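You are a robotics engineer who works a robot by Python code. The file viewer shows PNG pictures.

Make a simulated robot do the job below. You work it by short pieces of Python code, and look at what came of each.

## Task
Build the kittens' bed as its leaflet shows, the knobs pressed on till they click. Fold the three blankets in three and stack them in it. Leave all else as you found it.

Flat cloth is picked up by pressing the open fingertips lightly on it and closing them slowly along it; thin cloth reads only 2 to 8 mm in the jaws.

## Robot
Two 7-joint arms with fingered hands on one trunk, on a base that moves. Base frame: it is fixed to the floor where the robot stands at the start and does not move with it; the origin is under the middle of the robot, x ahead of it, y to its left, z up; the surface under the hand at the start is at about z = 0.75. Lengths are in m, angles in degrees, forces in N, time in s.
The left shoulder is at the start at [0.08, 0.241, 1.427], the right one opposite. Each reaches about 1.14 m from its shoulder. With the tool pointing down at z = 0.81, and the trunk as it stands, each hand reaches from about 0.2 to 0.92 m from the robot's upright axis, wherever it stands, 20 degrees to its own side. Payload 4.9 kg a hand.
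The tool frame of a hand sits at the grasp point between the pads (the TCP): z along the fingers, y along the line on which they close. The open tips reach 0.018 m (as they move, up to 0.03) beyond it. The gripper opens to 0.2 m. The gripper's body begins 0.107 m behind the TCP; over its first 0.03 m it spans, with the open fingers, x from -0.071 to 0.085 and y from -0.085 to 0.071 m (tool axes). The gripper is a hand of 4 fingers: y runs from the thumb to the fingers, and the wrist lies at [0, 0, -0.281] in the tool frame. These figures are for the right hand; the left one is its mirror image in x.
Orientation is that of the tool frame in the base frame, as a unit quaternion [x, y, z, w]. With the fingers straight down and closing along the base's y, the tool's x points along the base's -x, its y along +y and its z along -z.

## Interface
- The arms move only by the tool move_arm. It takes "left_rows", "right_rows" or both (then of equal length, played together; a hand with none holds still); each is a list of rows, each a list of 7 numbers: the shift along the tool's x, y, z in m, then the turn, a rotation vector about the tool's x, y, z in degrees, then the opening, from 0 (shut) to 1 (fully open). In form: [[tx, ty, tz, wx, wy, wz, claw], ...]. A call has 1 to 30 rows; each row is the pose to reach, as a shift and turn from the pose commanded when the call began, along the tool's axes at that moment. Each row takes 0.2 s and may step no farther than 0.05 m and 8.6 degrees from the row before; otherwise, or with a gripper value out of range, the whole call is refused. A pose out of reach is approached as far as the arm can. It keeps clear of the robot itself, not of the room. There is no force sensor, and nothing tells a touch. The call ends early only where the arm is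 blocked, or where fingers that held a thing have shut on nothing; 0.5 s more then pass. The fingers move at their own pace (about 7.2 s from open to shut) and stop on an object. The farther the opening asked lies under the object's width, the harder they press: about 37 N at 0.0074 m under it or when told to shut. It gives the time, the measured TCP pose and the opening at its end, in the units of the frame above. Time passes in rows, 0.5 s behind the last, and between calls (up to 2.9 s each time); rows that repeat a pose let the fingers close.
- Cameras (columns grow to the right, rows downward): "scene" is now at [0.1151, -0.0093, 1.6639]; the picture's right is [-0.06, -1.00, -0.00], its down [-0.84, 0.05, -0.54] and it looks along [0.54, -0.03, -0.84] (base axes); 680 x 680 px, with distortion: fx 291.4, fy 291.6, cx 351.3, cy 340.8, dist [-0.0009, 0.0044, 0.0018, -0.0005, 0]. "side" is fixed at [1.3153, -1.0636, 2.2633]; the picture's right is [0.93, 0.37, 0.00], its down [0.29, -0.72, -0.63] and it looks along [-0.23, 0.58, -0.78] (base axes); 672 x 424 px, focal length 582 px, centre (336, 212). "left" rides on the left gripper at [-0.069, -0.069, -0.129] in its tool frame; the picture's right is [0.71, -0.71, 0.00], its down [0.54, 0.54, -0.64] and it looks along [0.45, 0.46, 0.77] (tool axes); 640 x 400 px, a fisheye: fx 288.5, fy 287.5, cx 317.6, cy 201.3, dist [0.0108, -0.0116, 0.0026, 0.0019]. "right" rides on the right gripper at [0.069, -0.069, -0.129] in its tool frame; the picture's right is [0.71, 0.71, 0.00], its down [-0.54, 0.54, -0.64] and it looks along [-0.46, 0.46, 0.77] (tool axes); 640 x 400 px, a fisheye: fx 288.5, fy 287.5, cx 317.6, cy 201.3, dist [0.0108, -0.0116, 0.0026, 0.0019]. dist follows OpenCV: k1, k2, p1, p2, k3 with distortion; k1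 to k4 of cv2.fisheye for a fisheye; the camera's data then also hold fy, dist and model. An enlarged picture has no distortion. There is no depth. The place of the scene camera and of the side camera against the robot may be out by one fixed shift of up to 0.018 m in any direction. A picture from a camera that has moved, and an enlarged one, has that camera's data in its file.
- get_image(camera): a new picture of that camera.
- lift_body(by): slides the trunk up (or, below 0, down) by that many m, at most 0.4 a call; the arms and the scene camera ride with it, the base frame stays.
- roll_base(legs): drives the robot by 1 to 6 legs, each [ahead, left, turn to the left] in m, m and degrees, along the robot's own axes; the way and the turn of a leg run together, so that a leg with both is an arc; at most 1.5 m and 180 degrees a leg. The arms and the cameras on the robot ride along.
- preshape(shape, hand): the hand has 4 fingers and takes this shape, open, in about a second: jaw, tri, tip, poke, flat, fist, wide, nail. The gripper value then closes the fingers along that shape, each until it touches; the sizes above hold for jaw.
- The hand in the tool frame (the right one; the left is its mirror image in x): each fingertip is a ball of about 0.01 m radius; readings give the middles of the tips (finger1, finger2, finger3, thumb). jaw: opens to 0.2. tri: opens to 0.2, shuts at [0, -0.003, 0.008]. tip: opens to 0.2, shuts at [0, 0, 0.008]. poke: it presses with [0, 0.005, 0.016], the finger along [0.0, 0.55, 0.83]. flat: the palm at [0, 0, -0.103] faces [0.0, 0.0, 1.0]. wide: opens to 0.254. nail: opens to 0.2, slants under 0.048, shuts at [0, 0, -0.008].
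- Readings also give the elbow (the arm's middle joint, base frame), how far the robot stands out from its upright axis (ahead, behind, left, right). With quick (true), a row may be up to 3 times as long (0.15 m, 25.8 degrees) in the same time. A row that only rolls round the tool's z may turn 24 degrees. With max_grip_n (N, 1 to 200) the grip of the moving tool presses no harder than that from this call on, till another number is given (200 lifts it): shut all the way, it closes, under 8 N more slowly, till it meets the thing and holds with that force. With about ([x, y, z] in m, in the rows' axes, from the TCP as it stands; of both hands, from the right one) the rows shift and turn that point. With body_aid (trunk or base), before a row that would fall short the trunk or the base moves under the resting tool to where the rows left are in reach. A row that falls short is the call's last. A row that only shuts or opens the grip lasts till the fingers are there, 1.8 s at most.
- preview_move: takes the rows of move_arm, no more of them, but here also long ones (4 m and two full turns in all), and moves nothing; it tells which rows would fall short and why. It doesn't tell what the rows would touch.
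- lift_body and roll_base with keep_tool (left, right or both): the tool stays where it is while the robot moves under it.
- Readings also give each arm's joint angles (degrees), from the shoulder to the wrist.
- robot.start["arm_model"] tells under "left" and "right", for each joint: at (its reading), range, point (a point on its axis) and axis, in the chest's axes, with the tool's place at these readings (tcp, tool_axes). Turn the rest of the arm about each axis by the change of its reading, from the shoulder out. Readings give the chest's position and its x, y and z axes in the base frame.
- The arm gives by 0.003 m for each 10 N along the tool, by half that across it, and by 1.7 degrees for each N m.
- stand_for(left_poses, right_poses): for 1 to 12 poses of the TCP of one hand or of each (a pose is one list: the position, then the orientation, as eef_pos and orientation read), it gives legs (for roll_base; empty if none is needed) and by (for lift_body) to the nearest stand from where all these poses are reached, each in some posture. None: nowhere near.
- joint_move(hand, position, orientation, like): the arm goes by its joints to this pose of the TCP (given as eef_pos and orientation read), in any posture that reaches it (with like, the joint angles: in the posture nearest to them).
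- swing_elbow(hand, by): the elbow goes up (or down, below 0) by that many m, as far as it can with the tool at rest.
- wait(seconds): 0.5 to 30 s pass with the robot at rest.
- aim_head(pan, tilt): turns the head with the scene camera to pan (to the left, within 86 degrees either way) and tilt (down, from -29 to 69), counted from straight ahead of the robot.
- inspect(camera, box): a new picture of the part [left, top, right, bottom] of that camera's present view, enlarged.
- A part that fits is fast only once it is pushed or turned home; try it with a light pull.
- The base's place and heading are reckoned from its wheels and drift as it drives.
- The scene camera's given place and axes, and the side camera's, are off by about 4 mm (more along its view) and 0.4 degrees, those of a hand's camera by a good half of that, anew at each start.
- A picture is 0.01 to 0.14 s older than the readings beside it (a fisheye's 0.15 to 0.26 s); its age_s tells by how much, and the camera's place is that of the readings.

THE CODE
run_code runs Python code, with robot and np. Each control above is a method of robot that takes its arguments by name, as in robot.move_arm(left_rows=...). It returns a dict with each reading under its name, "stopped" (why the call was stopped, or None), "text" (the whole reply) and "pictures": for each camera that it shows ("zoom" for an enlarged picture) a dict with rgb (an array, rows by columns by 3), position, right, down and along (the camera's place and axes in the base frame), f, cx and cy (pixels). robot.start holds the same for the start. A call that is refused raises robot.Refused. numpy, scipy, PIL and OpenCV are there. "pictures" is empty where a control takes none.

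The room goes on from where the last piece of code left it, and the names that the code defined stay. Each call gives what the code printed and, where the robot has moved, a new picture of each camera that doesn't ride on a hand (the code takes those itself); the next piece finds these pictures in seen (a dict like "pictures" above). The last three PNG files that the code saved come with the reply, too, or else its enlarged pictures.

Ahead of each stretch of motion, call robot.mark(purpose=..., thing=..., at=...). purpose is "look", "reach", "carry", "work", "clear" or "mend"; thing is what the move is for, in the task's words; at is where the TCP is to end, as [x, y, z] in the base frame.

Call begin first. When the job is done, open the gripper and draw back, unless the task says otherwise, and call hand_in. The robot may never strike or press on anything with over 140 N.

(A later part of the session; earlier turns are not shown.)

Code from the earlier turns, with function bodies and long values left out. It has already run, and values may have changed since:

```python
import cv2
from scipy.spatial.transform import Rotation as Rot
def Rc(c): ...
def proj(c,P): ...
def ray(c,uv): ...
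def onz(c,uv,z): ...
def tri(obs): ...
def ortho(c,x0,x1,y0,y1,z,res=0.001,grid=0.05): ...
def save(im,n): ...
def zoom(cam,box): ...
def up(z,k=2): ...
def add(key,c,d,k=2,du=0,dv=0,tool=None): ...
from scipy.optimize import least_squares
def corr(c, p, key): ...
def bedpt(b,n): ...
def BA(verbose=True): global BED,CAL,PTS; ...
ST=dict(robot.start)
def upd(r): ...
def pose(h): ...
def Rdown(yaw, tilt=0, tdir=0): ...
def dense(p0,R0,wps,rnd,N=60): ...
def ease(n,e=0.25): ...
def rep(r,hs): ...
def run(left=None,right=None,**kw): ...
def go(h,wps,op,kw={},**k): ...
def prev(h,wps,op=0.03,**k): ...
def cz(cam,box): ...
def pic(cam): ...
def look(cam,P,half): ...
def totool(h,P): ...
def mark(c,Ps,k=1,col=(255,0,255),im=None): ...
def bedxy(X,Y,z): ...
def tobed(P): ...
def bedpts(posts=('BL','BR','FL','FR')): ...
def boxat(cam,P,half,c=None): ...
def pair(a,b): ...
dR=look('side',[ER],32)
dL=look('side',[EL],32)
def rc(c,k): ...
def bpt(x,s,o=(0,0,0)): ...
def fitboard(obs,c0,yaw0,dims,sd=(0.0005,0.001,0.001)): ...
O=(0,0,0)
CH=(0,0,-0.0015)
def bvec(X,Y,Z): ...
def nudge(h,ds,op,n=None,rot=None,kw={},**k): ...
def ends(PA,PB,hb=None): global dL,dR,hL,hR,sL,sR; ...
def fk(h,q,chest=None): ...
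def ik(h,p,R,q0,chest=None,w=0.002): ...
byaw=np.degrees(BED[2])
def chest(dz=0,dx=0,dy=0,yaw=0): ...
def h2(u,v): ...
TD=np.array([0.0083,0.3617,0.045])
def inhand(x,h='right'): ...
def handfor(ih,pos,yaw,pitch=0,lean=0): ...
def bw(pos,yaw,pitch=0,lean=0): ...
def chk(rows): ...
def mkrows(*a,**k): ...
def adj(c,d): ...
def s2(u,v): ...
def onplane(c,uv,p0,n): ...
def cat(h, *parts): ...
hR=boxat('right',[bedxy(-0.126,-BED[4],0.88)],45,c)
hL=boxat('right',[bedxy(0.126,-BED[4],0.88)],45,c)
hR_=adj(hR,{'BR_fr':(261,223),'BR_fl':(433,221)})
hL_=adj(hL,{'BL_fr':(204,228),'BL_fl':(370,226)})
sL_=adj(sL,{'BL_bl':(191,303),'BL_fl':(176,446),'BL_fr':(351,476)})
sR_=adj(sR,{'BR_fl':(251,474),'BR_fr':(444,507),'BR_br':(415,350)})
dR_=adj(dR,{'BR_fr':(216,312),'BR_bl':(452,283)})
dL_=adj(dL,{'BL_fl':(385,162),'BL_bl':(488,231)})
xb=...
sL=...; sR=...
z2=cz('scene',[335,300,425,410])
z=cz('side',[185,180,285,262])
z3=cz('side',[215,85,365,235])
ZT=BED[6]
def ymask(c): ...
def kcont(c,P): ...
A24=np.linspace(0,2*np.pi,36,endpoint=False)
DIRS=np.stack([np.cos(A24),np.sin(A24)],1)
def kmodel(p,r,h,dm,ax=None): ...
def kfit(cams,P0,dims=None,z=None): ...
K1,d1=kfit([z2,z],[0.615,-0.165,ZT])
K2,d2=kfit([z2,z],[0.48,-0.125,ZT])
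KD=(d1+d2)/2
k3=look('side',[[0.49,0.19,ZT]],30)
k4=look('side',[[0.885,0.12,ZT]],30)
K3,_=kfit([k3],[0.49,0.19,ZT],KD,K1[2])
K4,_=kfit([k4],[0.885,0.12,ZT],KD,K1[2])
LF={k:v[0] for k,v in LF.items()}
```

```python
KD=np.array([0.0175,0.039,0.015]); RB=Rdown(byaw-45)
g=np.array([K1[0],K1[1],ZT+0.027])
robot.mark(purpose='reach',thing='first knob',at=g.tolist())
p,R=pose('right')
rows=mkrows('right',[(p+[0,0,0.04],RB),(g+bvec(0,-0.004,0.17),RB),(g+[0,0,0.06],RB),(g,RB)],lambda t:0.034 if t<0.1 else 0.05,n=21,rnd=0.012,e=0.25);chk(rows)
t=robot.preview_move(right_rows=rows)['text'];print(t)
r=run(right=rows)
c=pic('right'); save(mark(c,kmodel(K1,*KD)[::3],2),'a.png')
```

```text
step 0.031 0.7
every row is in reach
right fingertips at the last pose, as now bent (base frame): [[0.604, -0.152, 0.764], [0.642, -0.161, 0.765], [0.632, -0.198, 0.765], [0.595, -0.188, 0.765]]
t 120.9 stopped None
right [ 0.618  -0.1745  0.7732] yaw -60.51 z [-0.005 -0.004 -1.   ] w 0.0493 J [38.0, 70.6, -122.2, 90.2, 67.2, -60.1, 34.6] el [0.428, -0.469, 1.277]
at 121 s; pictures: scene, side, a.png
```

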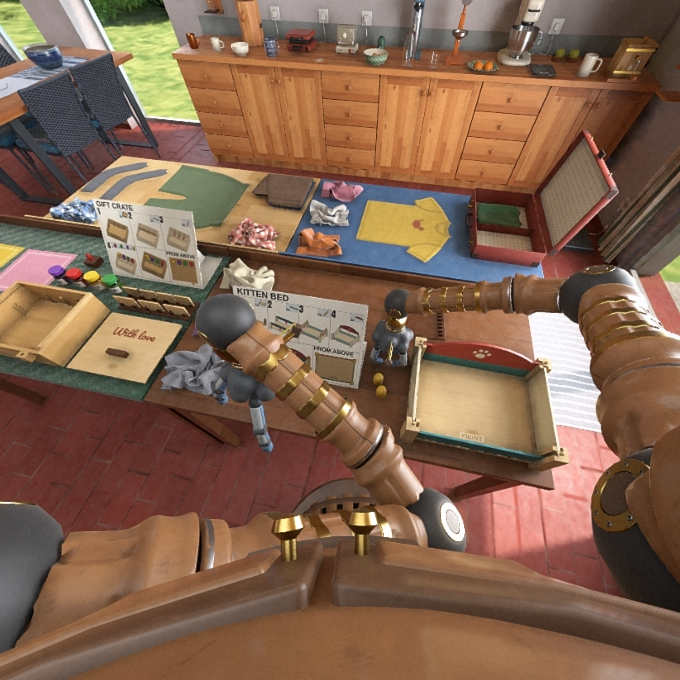

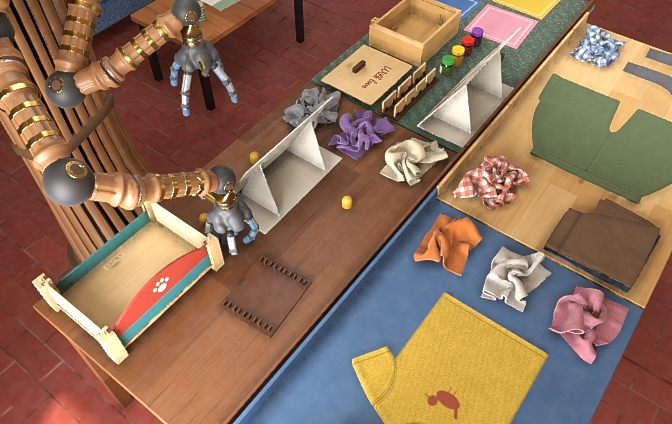

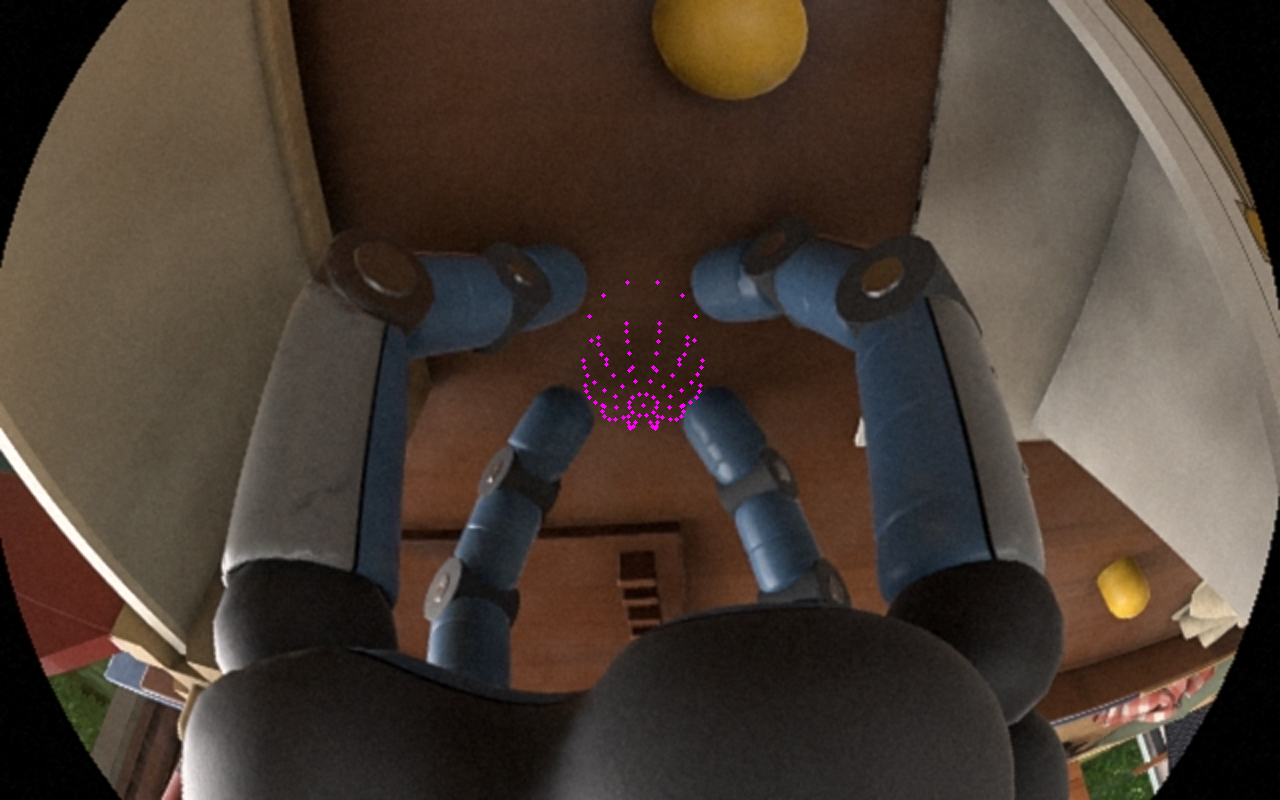

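```python
print(r['right_fingertips'])
z2=cz('scene',[345,320,435,410]); save(mark(z2,bedpts()+list(LF.values())+[K1,K2],2),'a.png')
z=cz('side',[175,160,305,270]); save(mark(z,bedpts()+list(LF.values())+[K1,K2],2),'b.png')
zh=cz('right',[260,0,460,140]); save(mark(zh,[K1,K2],1),'c.png')
```

```text
[[0.0346, 0.0, 0.0088], [0.0003, 0.0354, 0.0075], [-0.0346, 0.0001, 0.0077], [-0.0001, -0.0343, 0.0083]]
at 121 s; pictures: a.png, b.png, c.png
```

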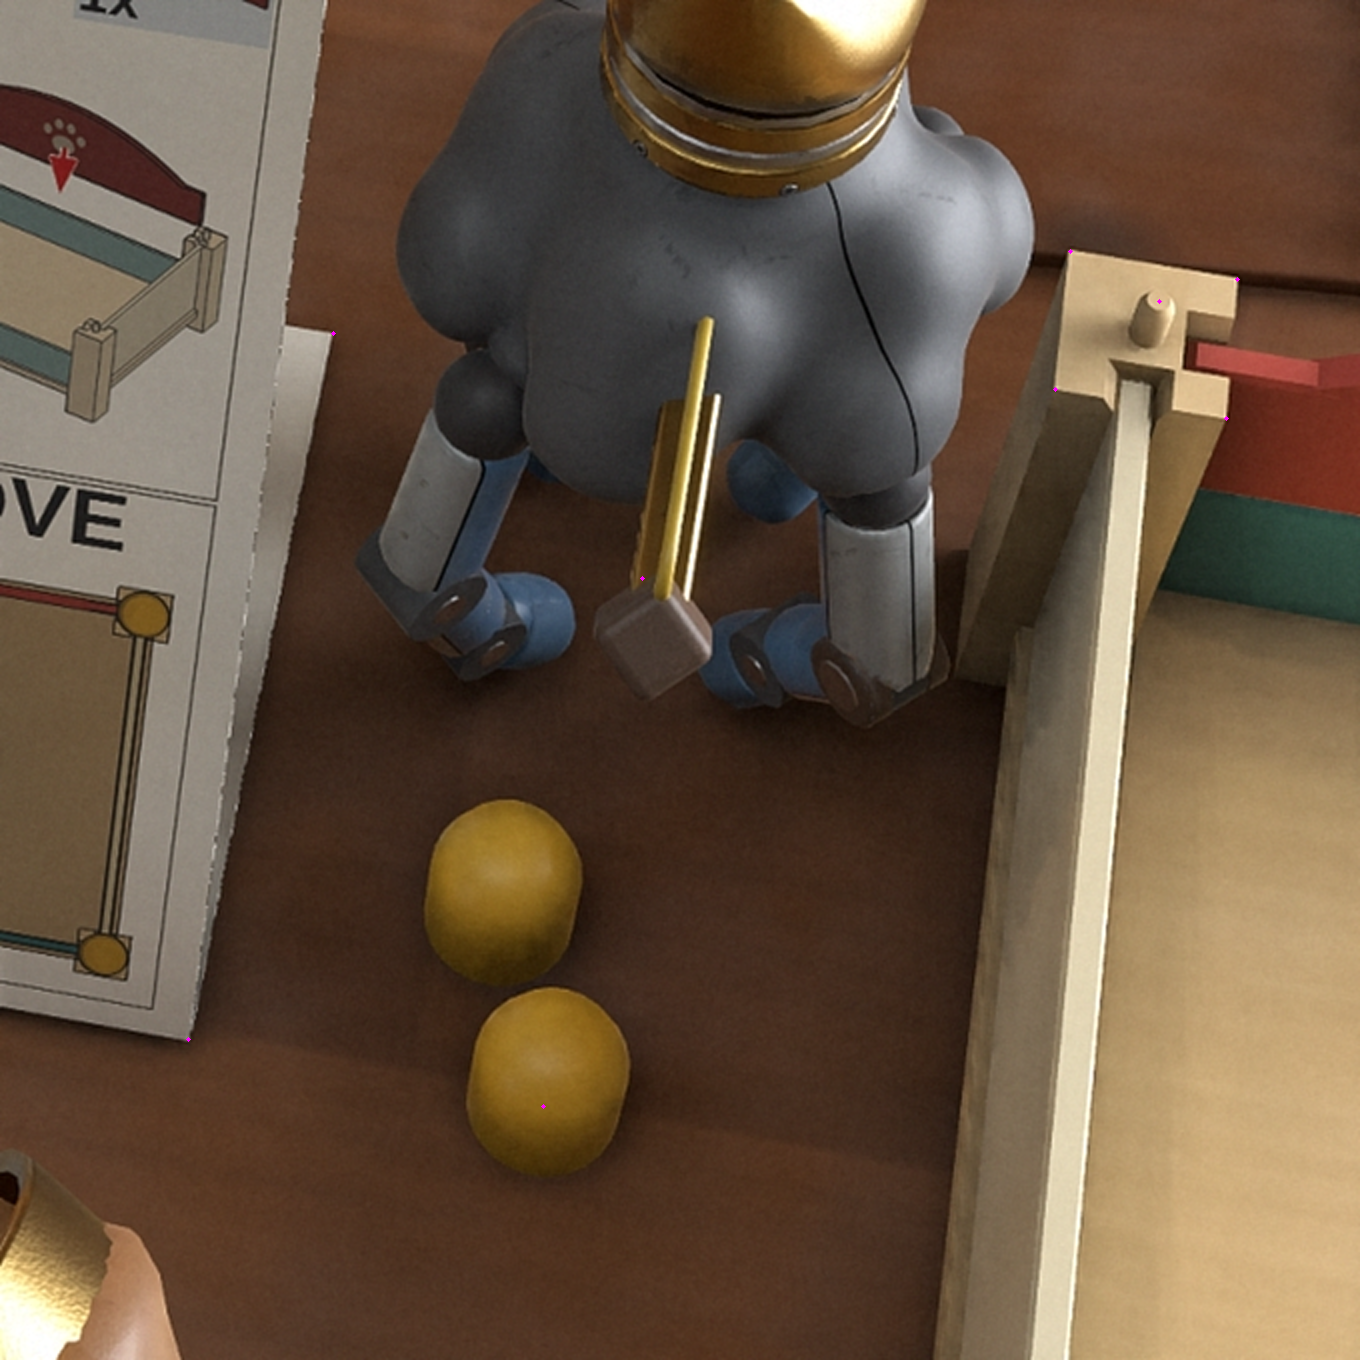

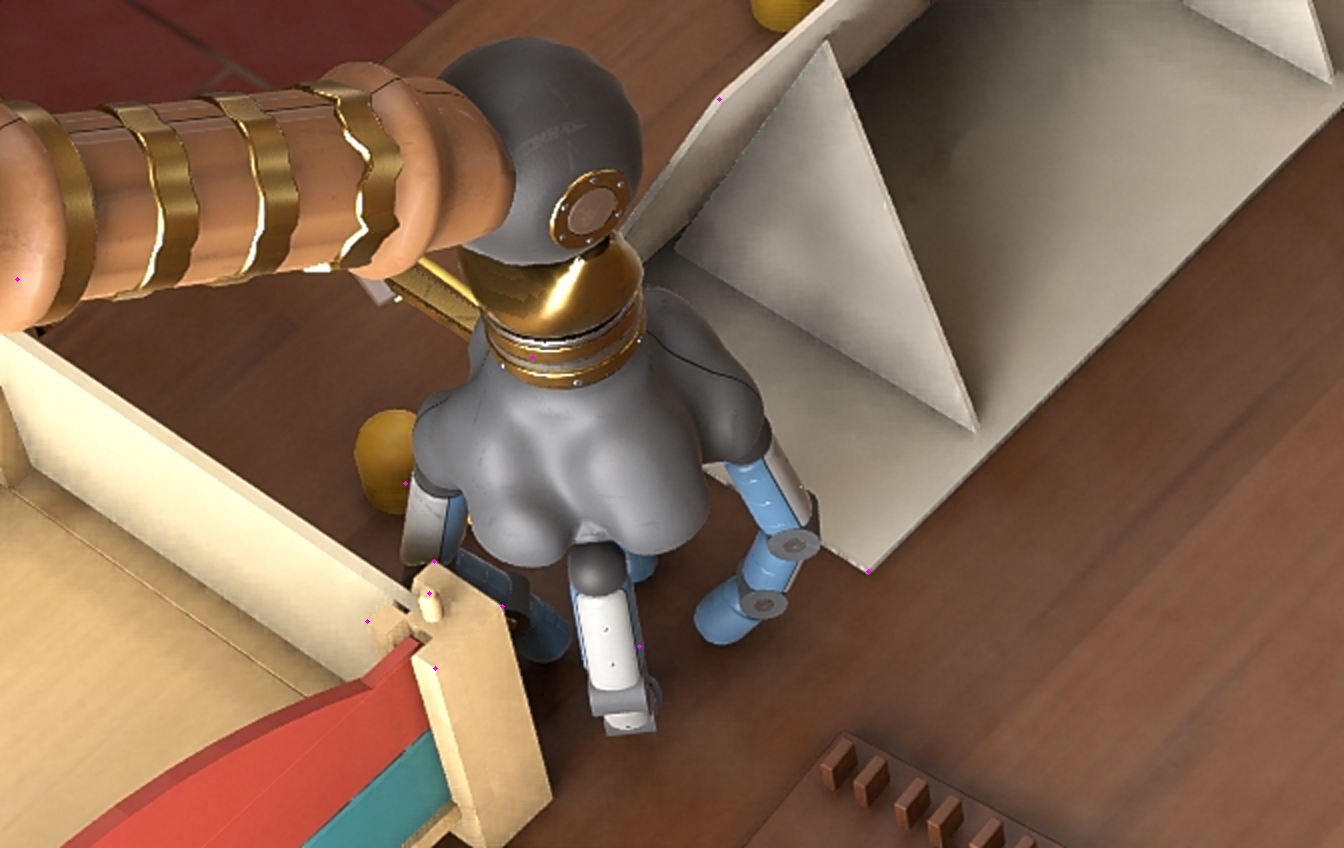

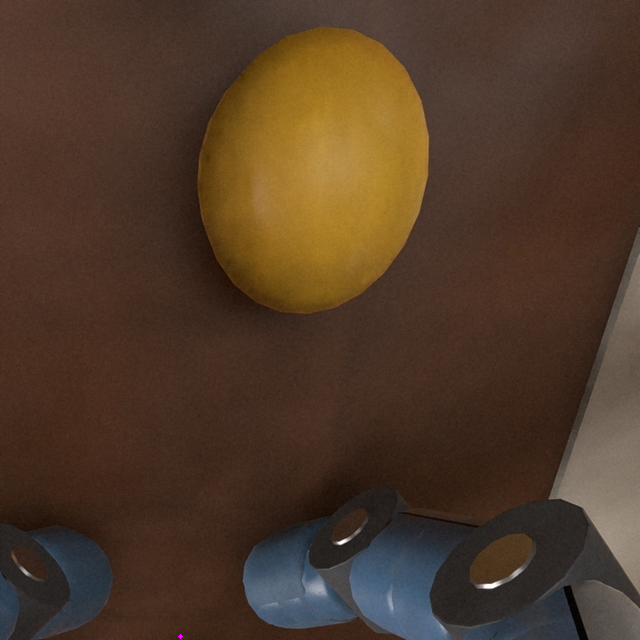

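```python
for rr in rows[8:]: print(tobed(p+R.apply(rr[:3])).round(4),rr[6])
K1n,_=kfit([z2,zh],[0.537,-0.132,ZT],KD,None)
K2n,_=kfit([z2],K2,KD,K2[2])
print(tobed(K1n),tobed(K2n))
```

```text
[[0.1311 0.1579 0.9454]] 0.25
[[0.1306 0.1888 0.9449]] 0.25
[[0.13   0.2198 0.9445]] 0.25
[[0.1295 0.2507 0.9441]] 0.25
[[0.129  0.2764 0.9383]] 0.25
[[0.129  0.2816 0.9116]] 0.25
[[0.129  0.2827 0.8807]] 0.25
[[0.129  0.2838 0.8499]] 0.25
[[0.129  0.2844 0.8232]] 0.25
[[0.129  0.2844 0.8023]] 0.25
[[0.129  0.2844 0.7873]] 0.25
[[0.129  0.2844 0.7784]] 0.25
[[0.129  0.2844 0.7737]] 0.25
[ 0.5321 -0.1297  0.7418] [0.0175 0.039  0.015 ] rms 1.68
[ 0.4855 -0.1343  0.7459] [0.0175 0.039  0.015 ] rms 0.52
[[0.03460942 0.30422566 0.74180694]] [[-0.00911278  0.28758852  0.74592694]]
at 121 s; pictures: none, as the robot has not moved
```

```python
K1n,_=kfit([z2,zh],[0.537,-0.132,ZT],KD,K2[2]);K1=K1n;K2=K2n
g=np.array([K2[0],K2[1],ZT+0.027]); RK=Rdown(byaw-45+17)
robot.mark(purpose='reach',thing='first knob',at=g.tolist())
p,R=pose('right')
rows=mkrows('right',[(p+bvec(-0.004,-0.002,0.04),R),(bedxy(0.06,0.279,0.822),R),(g+bvec(0,-0.002,0.047),RK),(g+[0,0,0.04],RK)],0.049,n=14,rnd=0.008,e=0.3);chk(rows)
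r=run(right=rows)
c=pic('right'); save(mark(c,np.vstack([kmodel(K1,*KD)[::3],kmodel(K2,*KD)[::3]]),2),'a.png')
z2=cz('scene',[345,345,425,425]); save(mark(z2,bedpts()+list(LF.values())+[K1,K2],1),'b.png')
```

```text
[ 0.5322 -0.1301  0.7459] [0.0175 0.039  0.015 ] rms 3.15
step 0.02 4.0
t 124.2 stopped None
right [ 0.4854 -0.1346  0.8131] yaw -43.43 z [ 0.003  0.003 -1.   ] w 0.049 J [40.2, 74.4, -128.8, 113.2, 56.8, -63.3, 40.1] el [0.425, -0.49, 1.301]
at 124 s; pictures: scene, side, a.png, b.png
```

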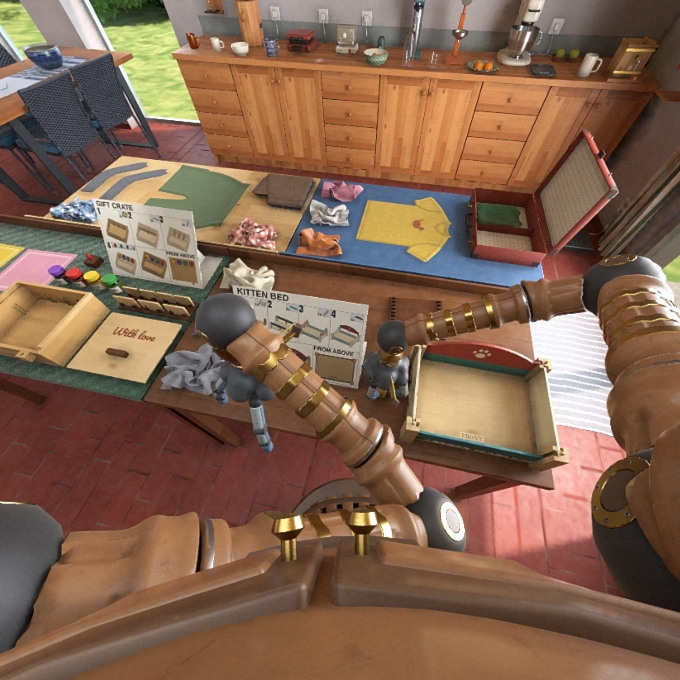

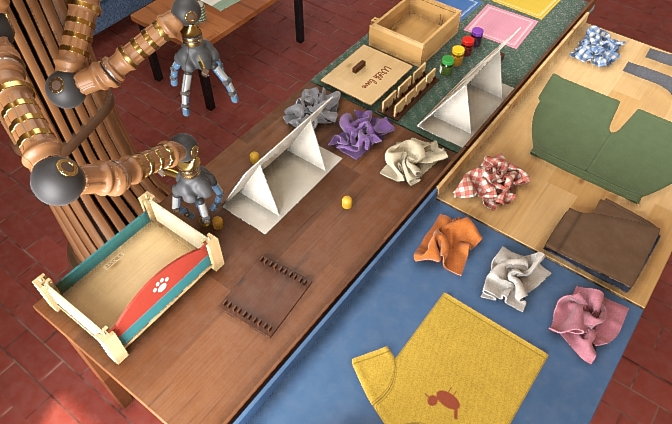

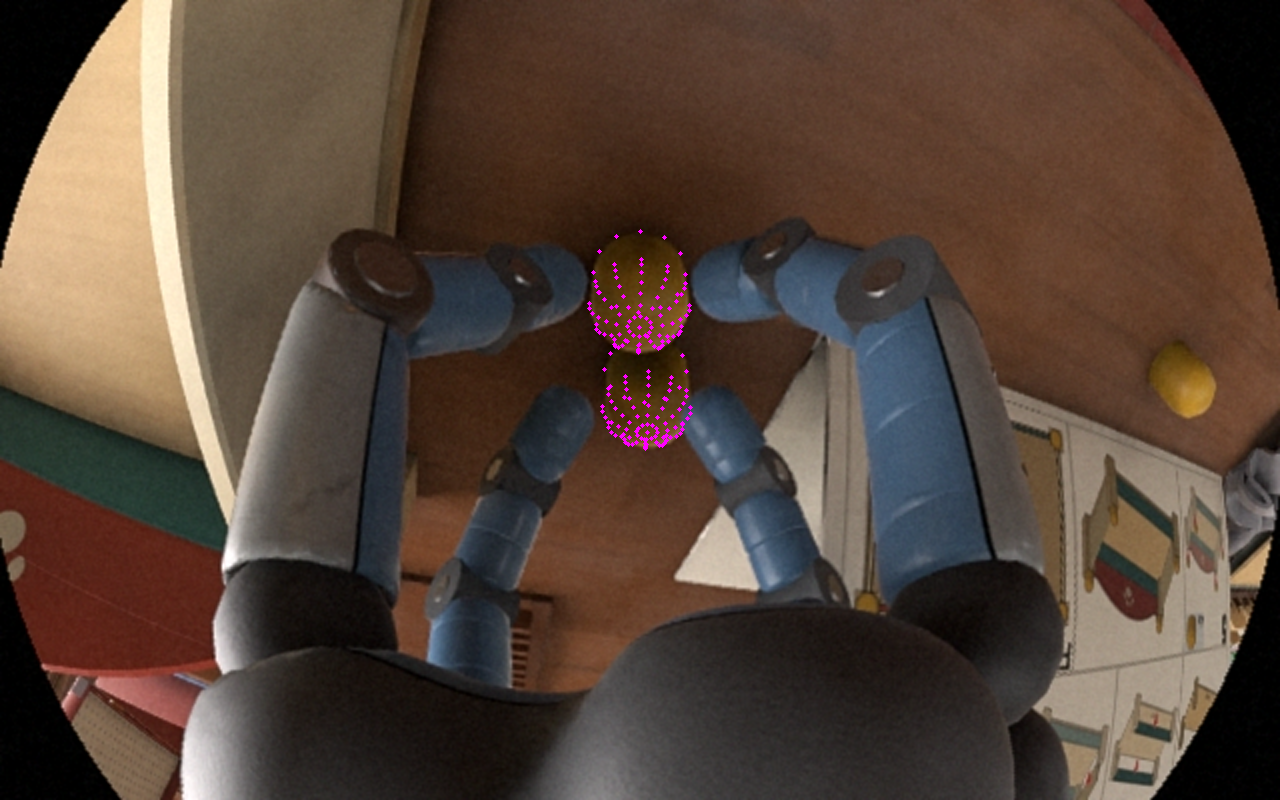

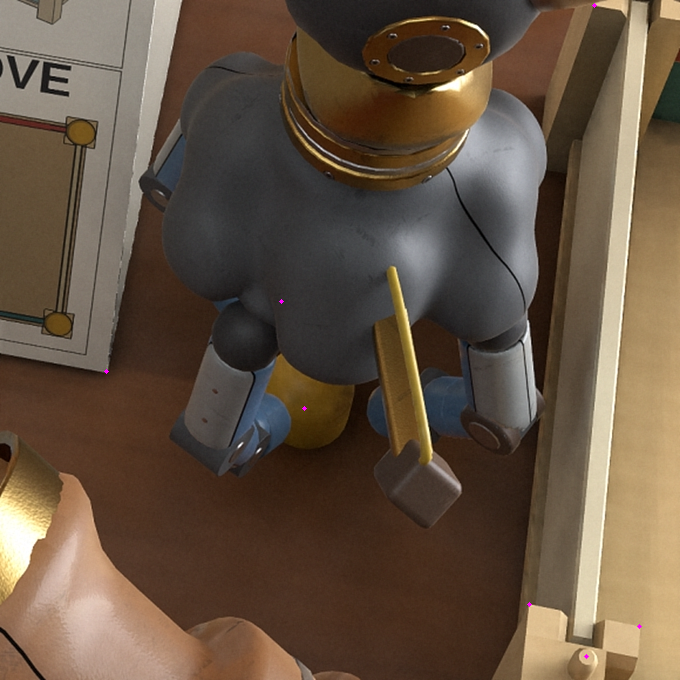

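```python
r=go('right',[(g,RK)],0.049,n=8);print(r['right_fingertips'])
c=pic('right'); save(mark(c,np.vstack([kmodel(K1,*KD)[::3],kmodel(K2,*KD)[::3]]),2),'a.png')
```

```text
t 126.0 stopped None
right [ 0.4852 -0.1341  0.7738] yaw -43.07 z [-0.001 -0.002 -1.   ] w 0.049 J [39.3, 71.1, -130.5, 108.5, 54.8, -61.5, 38.5] el [0.42, -0.479, 1.275]
[[0.0346, 0.0, 0.0088], [0.0002, 0.0341, 0.0074], [-0.0346, 0.0001, 0.0077], [-0.0001, -0.0343, 0.0083]]
at 126 s; pictures: scene, side, a.png
```

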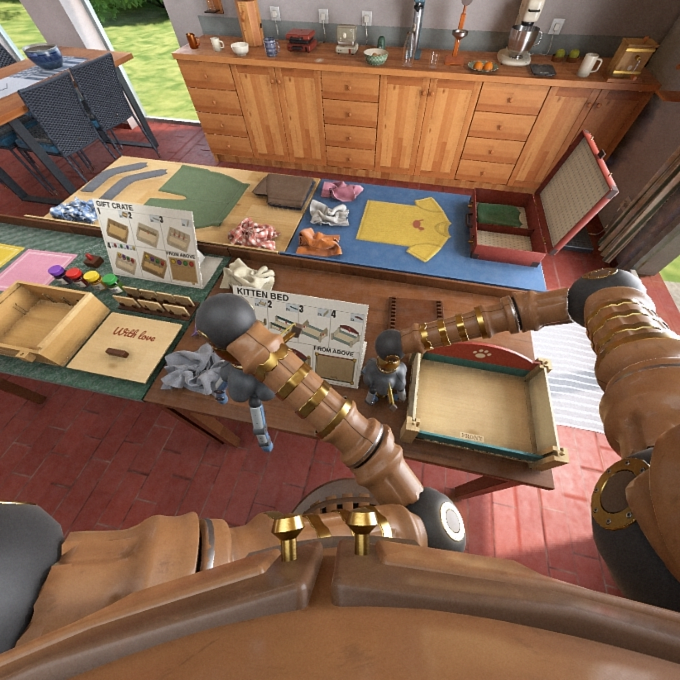

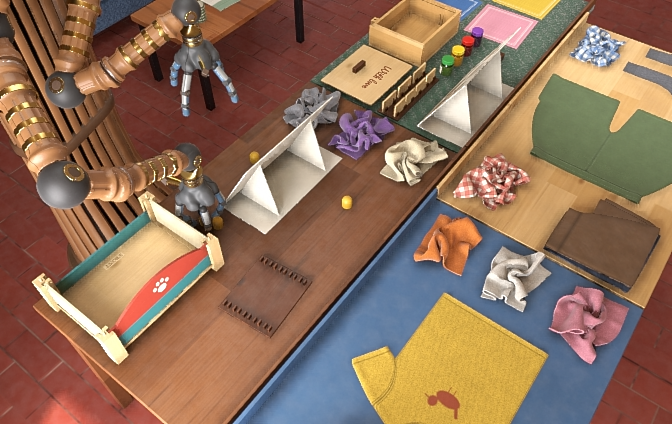

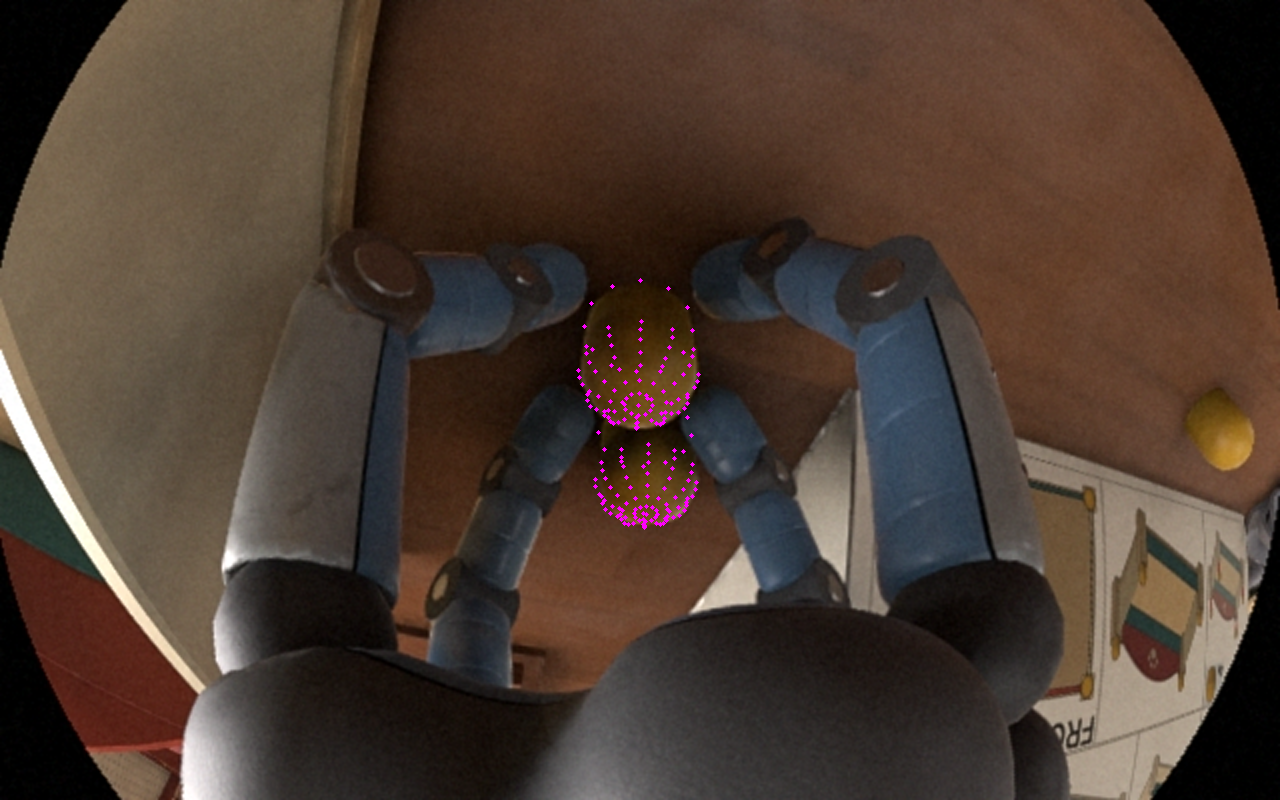

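```python
r=run(right=[[0,0,0,0,0,0,0]],max_grip_n=20); print(r['right_fingertips'])
PEG={k:bedxy(BED[3]*(1 if k[0]=='B' else -1),BED[4]*(1 if k[1]=='L' else -1),BED[6]+BED[7]) for k in('BL','BR','FL','FR')}
robot.mark(purpose='carry',thing='first knob',at=(PEG['BR']+[0,0,0.028]).tolist())
p,R=pose('right')
hv=PEG['BR']+[0,0,0.047]
rows=mkrows('right',[(p+[0,0,0.04],R),(p+bvec(0,-0.015,0.175),R),(hv+bvec(-0.01,0.04,0.035),RB),(hv,RB)],0,n=25,rnd=0.018,e=0.3);chk(rows)
r=run(right=rows);print(r['right_fingertips'])
def kviews(h,k,hs=60):
    global hk,sk,dk
    P=PEG[k]+[0,0,0.02]
    hk=boxat(h,[P],hs); sk=look('scene',[P],22); dk=look('side',[P],32)
    save(mark(hk,bedpts()),'a.png');save(mark(sk,bedpts()),'b.png');save(mark(dk,bedpts(),2),'c.png')
kviews('right','BR')
```

```text
t 127.5 stopped None
right [ 0.4853 -0.1341  0.7739] yaw -43.07 z [ 0.  0. -1.] w 0.0302 J [39.3, 71.1, -130.5, 108.6, 54.8, -61.5, 38.6] el [0.42, -0.479, 1.275]
[[0.0231, 0.0, 0.0082], [-0.0005, 0.023, 0.0076], [-0.0224, -0.0017, 0.0082], [0.0, -0.0227, 0.007]]
step 0.038 1.5
t 132.9 stopped None
right [ 0.4995 -0.6332  0.9247] yaw -60.00 z [-0.001 -0.002 -1.   ] w 0.03 J [83.2, 94.1, -126.1, 100.0, 87.4, -53.8, -13.5] el [0.166, -0.682, 1.454]
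[[0.0231, 0.0, 0.0082], [-0.0005, 0.023, 0.0076], [-0.0224, -0.0017, 0.0082], [0.0, -0.0227, 0.007]]
at 133 s; pictures: scene, side, a.png, b.png, c.png
```

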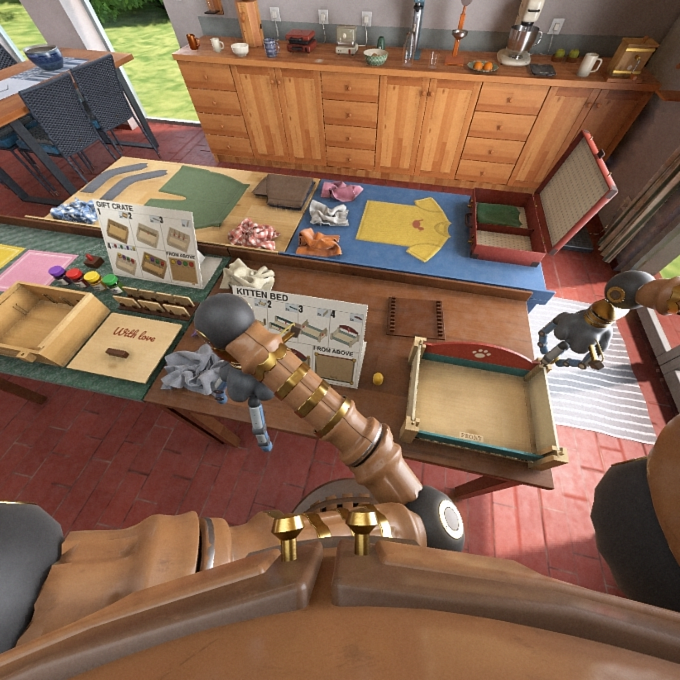

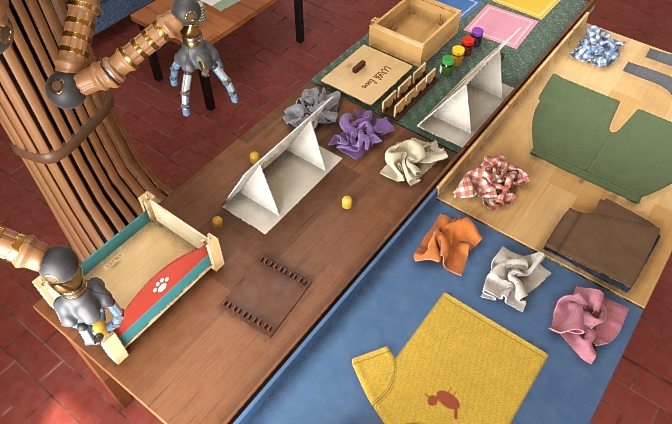

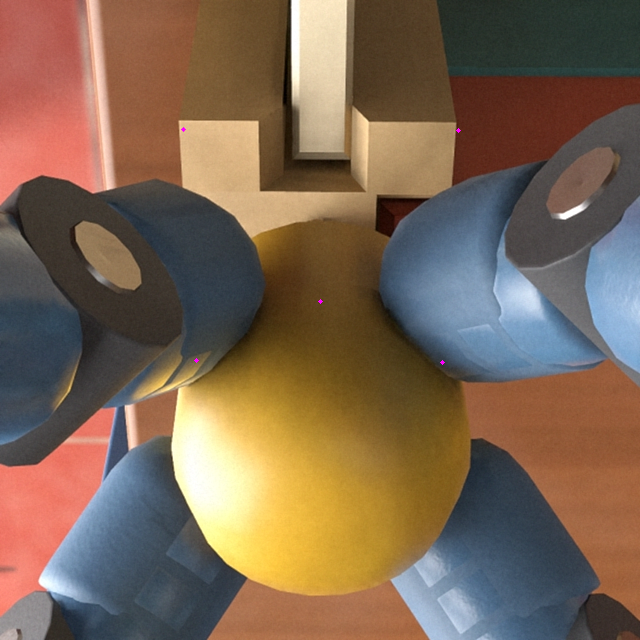

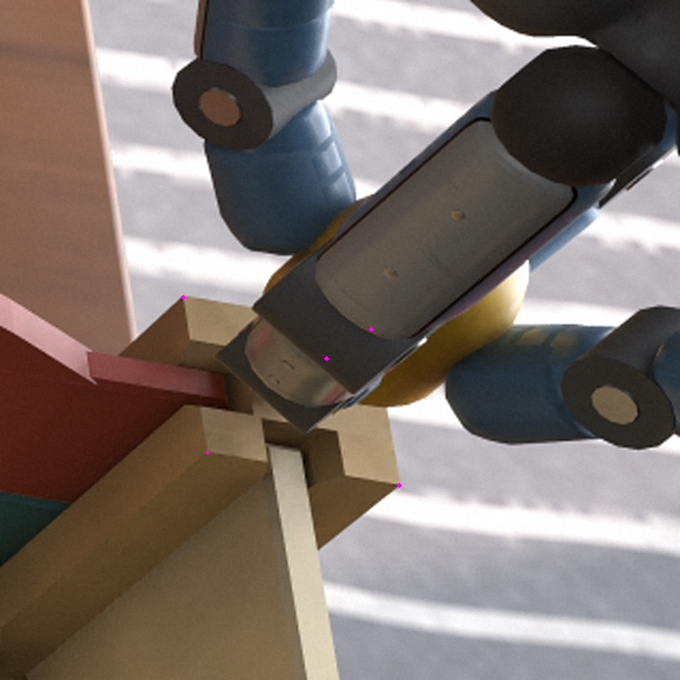

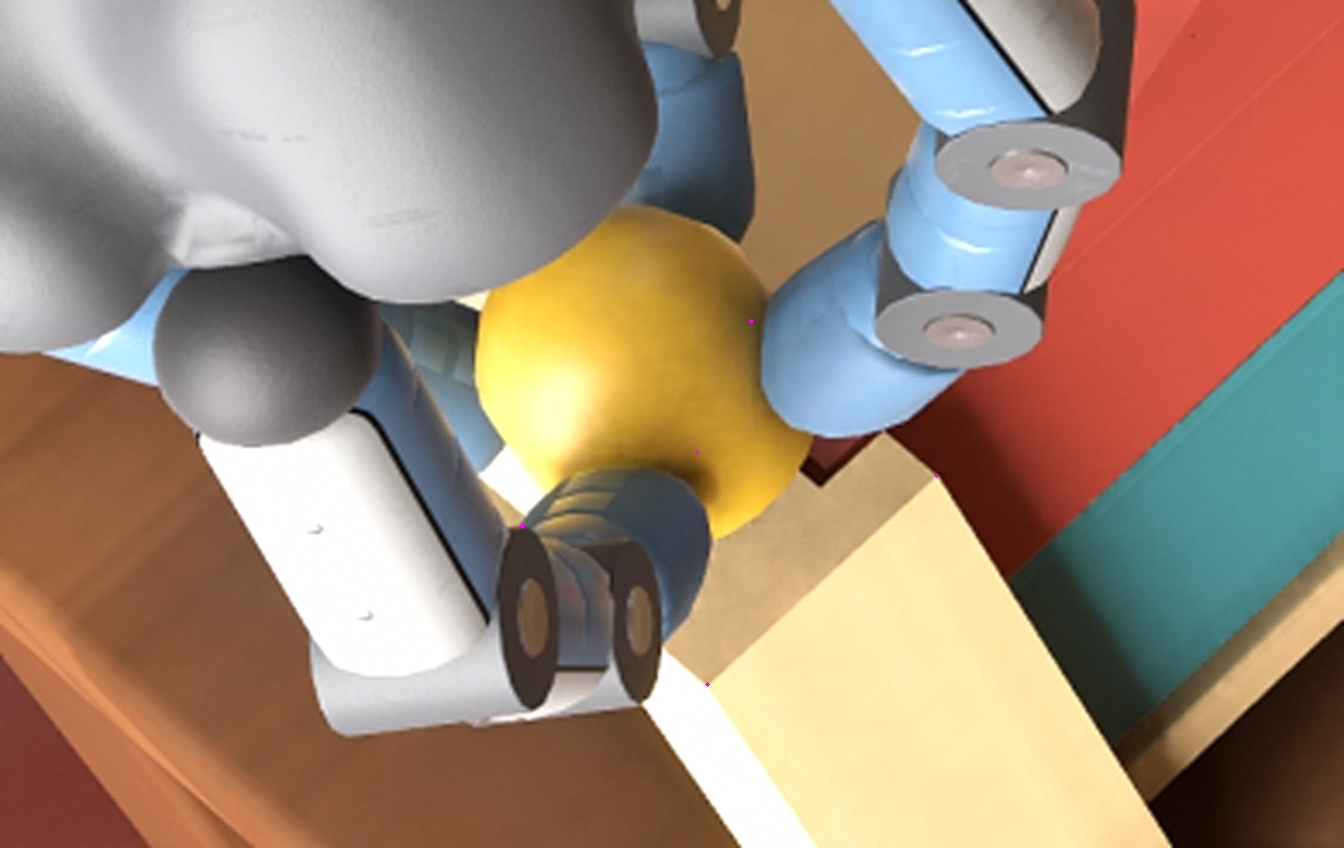

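```python
def kfit2(obs,P0,dims=KD):
    def res(x):
        M=kmodel(x[:3],*x[5:8],ax=x[3:5]);out=[]
        for c,pts in obs:
            sup=(proj(c,M)@D72.T).max(0); sc=c['f']/np.linalg.norm(c['position']-x[:3])*0.0003
            out+=list(((np.array(pts,float)@D72.T)-sup).max(1)/sc)
        return np.concatenate([out,x[3:5]/0.03,(x[5:8]-dims)/[0.0003,0.001,0.002]])
    s=least_squares(res,[*P0,0,0,*dims],loss='soft_l1',x_scale=[.001]*3+[.02]*2+[.001]*3);x=s.x
    print('bottom',tobed(x[:3]).round(4),'tilt',np.degrees(x[3:5]).round(1),'dims',x[5:].round(4),'rms',s.fun.std().round(2)); return x
A72=np.linspace(0,2*np.pi,120,endpoint=False);D72=np.stack([np.cos(A72),np.sin(A72)],1)
def H2(l): return [h2(*a) for a in l]
xk=kfit2([(adj(hk,{'BR_fr':(180,120),'BR_fl':(456,122)}),[(262,231),(290,222),(322,220),(356,223),(385,235),(178,395),(172,445),(185,508),(222,565),(275,590),(322,595),(370,587),(420,560),(458,505),(470,440),(462,390)]),
 (adj(sk,{'BR_bl':(183,297),'BR_fl':(208,452),'BR_fr':(399,485)}),[(529,275),(522,310),(497,337),(440,390),(410,403),(380,407),(268,280),(290,257),(345,210)]),
 (adj(dk,{'BR_br':h2(707,684),'BR_bl':h2(936,475)}),H2([(640,207),(690,217),(740,250),(768,290),(810,445),(790,485),(755,518),(720,537),(535,485),(500,440),(478,380),(480,320),(490,290)]))],PEG['BR']+[0,0,0.02])
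print(tobed(PEG['BR']).round(4),tobed(pose('right')[0]).round(4))
```

```text
bottom [[ 0.1365 -0.1909  0.8987]] tilt [-0.5  1.4] dims [0.0171 0.0391 0.0161] rms 1.58
[[ 0.1351 -0.1903  0.8769]] [[ 0.1357 -0.1901  0.9247]]
at 133 s; pictures: none, as the robot has not moved
```

```python
robot.mark(purpose='work',thing='first knob',at=(PEG['BR']+[0,0,0.026]).tolist())
p0,R=pose('right'); dxy=bvec(-0.0012,0.0006,0)
r=nudge('right',[dxy+[0,0,-0.005],dxy+[0,0,-0.0235]],0,n=9,kw=dict(max_grip_n=200)); print(r['right_fingertips']); print('moved',(pose('right')[0]-p0).round(4))
kviews('right','BR')
```

```text
t 134.8 stopped None
right [ 0.4984 -0.6319  0.9038] yaw -60.00 z [-0.    -0.004 -1.   ] w 0.0305 J [82.4, 92.4, -127.6, 98.6, 85.9, -52.5, -13.1] el [0.172, -0.681, 1.441]
[[0.0231, 0.0006, 0.0066], [0.0003, 0.0233, 0.0076], [-0.0234, 0.0003, 0.0069], [0.0, -0.0227, 0.007]]
moved [-0.0011  0.0013 -0.0209]
at 135 s; pictures: scene, side, a.png, b.png, c.png
```

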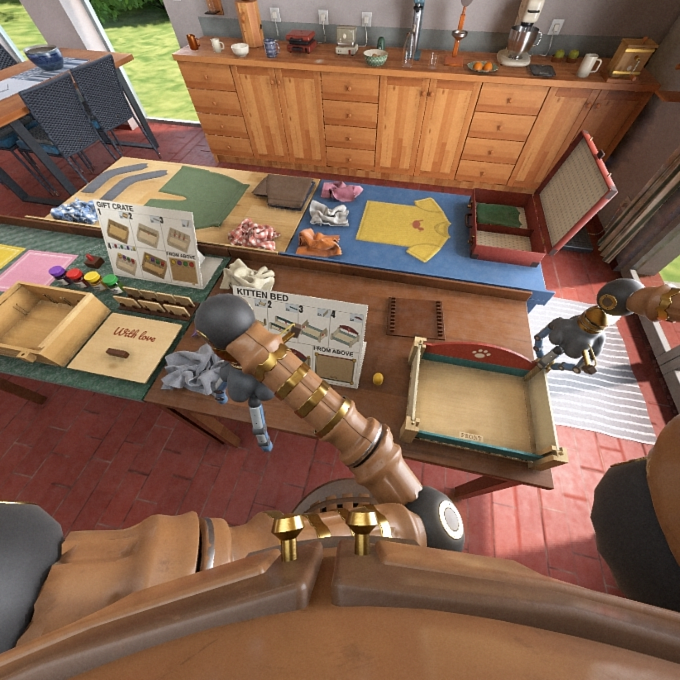

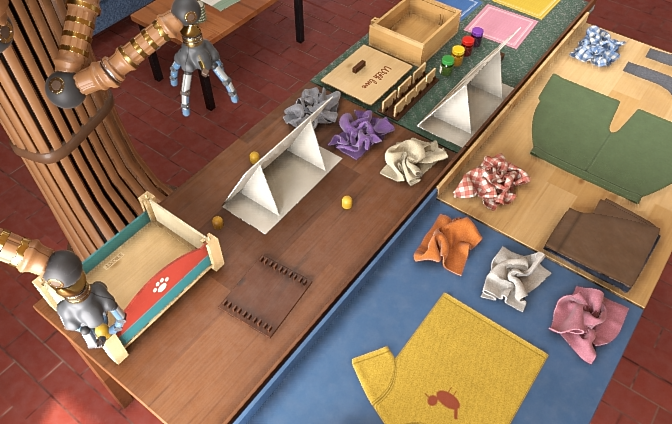

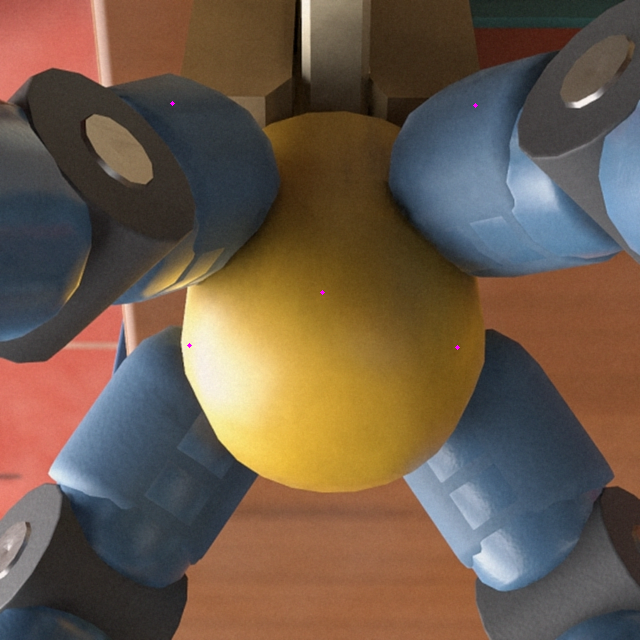

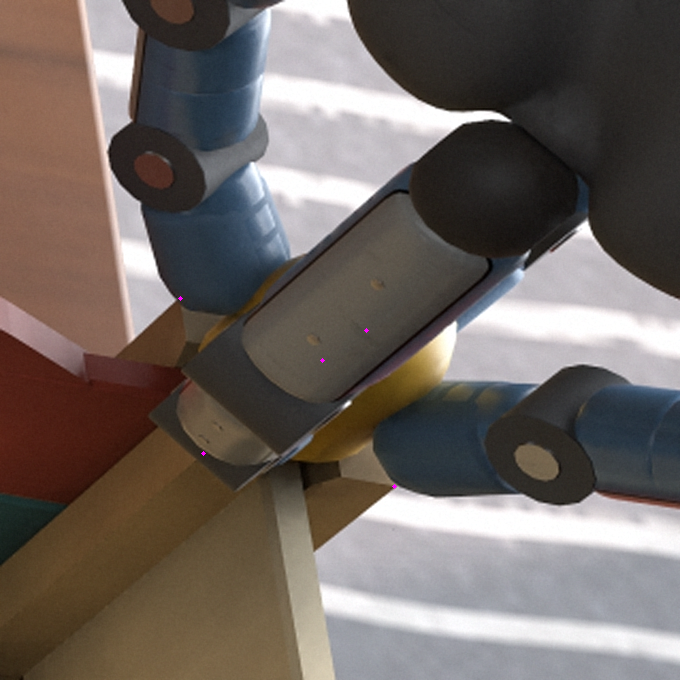

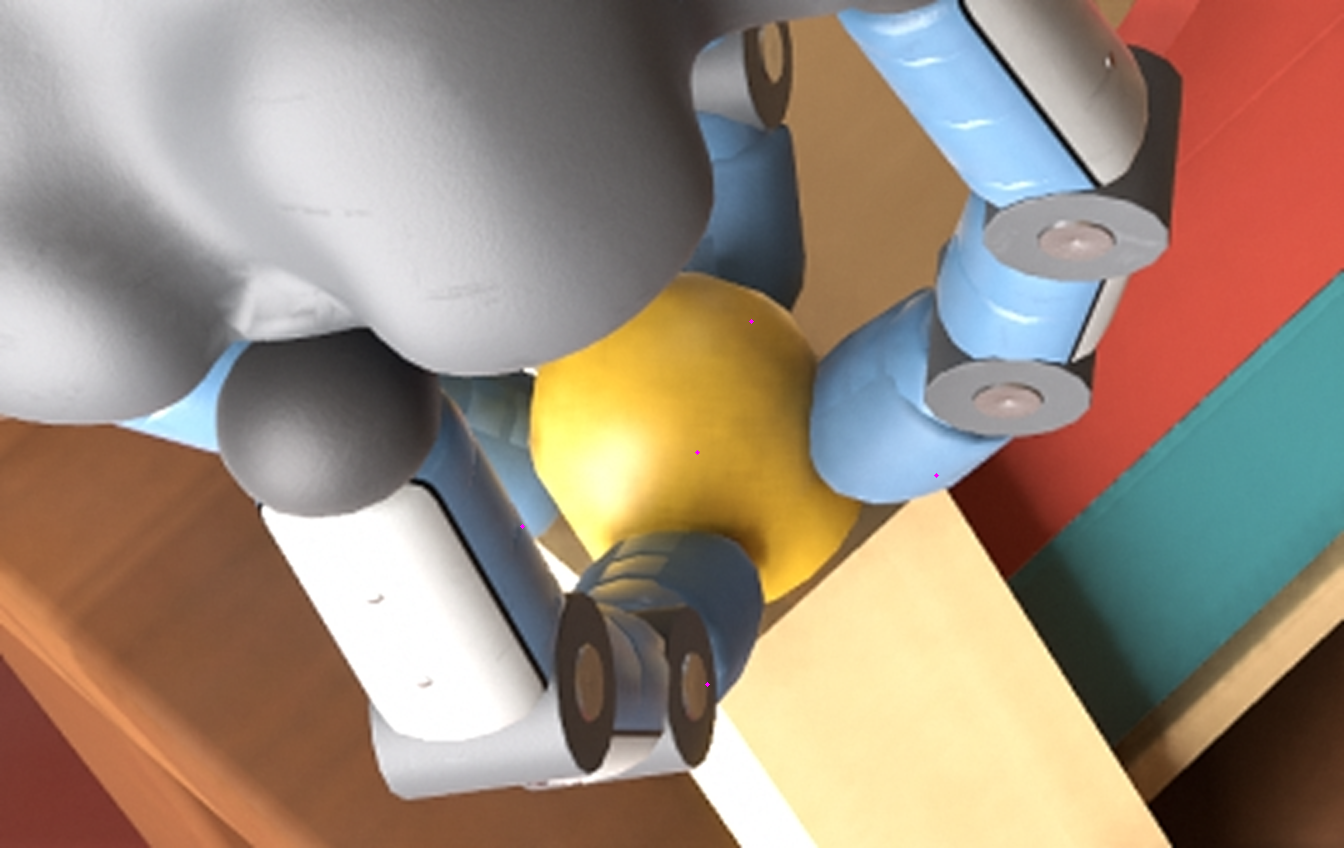

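```python
def press(h,d,n=3,op=0,**kw):
    p,R=pose(h); v=R.inv().apply([0,0,-1.]); z0=p[2]
    r=upd(robot.move_arm(**{h+'_rows':[[*(v*d*(i+1)/n),0,0,0,op] for i in range(n)]},**kw))
    print('cmd',d,'z',ST[h+'_eef_pos'],'dz',round(ST[h+'_eef_pos'][2]-z0,4),'tips z',np.round(np.array(ST[h+'_fingertips'])[:,2].mean(),4),'w',ST[h+'_gripper_width'],r['stopped']); return r
r=press('right',0.006); print(r['text'][:200])
kviews('right','BR'); A=dk['rgb'].copy();B=hk['rgb'].copy()
r=press('right',0.005)
kviews('right','BR'); save(pair(A,dk['rgb']),'c.png'); save(pair(B,hk['rgb']),'a.png')
```

```text
cmd 0.006 z [0.4982, -0.6323, 0.9024] dz -0.0014 tips z 0.0071 w 0.0308 None
t: 135.8
left_eef_pos: [0.3753, 0.1545, 1.0483]
left_orientation: [0.0, 1.0, 0.001, -0.001]
left_gripper_width: 0.1999
left_shape: jaw
left_fingertips: [[-0.1105, 0.0001, 0.0091], [0.0, 0.1097, 0.0075
cmd 0.005 z [0.4982, -0.6323, 0.9021] dz -0.0003 tips z 0.0071 w 0.0308 None
at 137 s; pictures: scene, side, b.png, c.png, a.png
```

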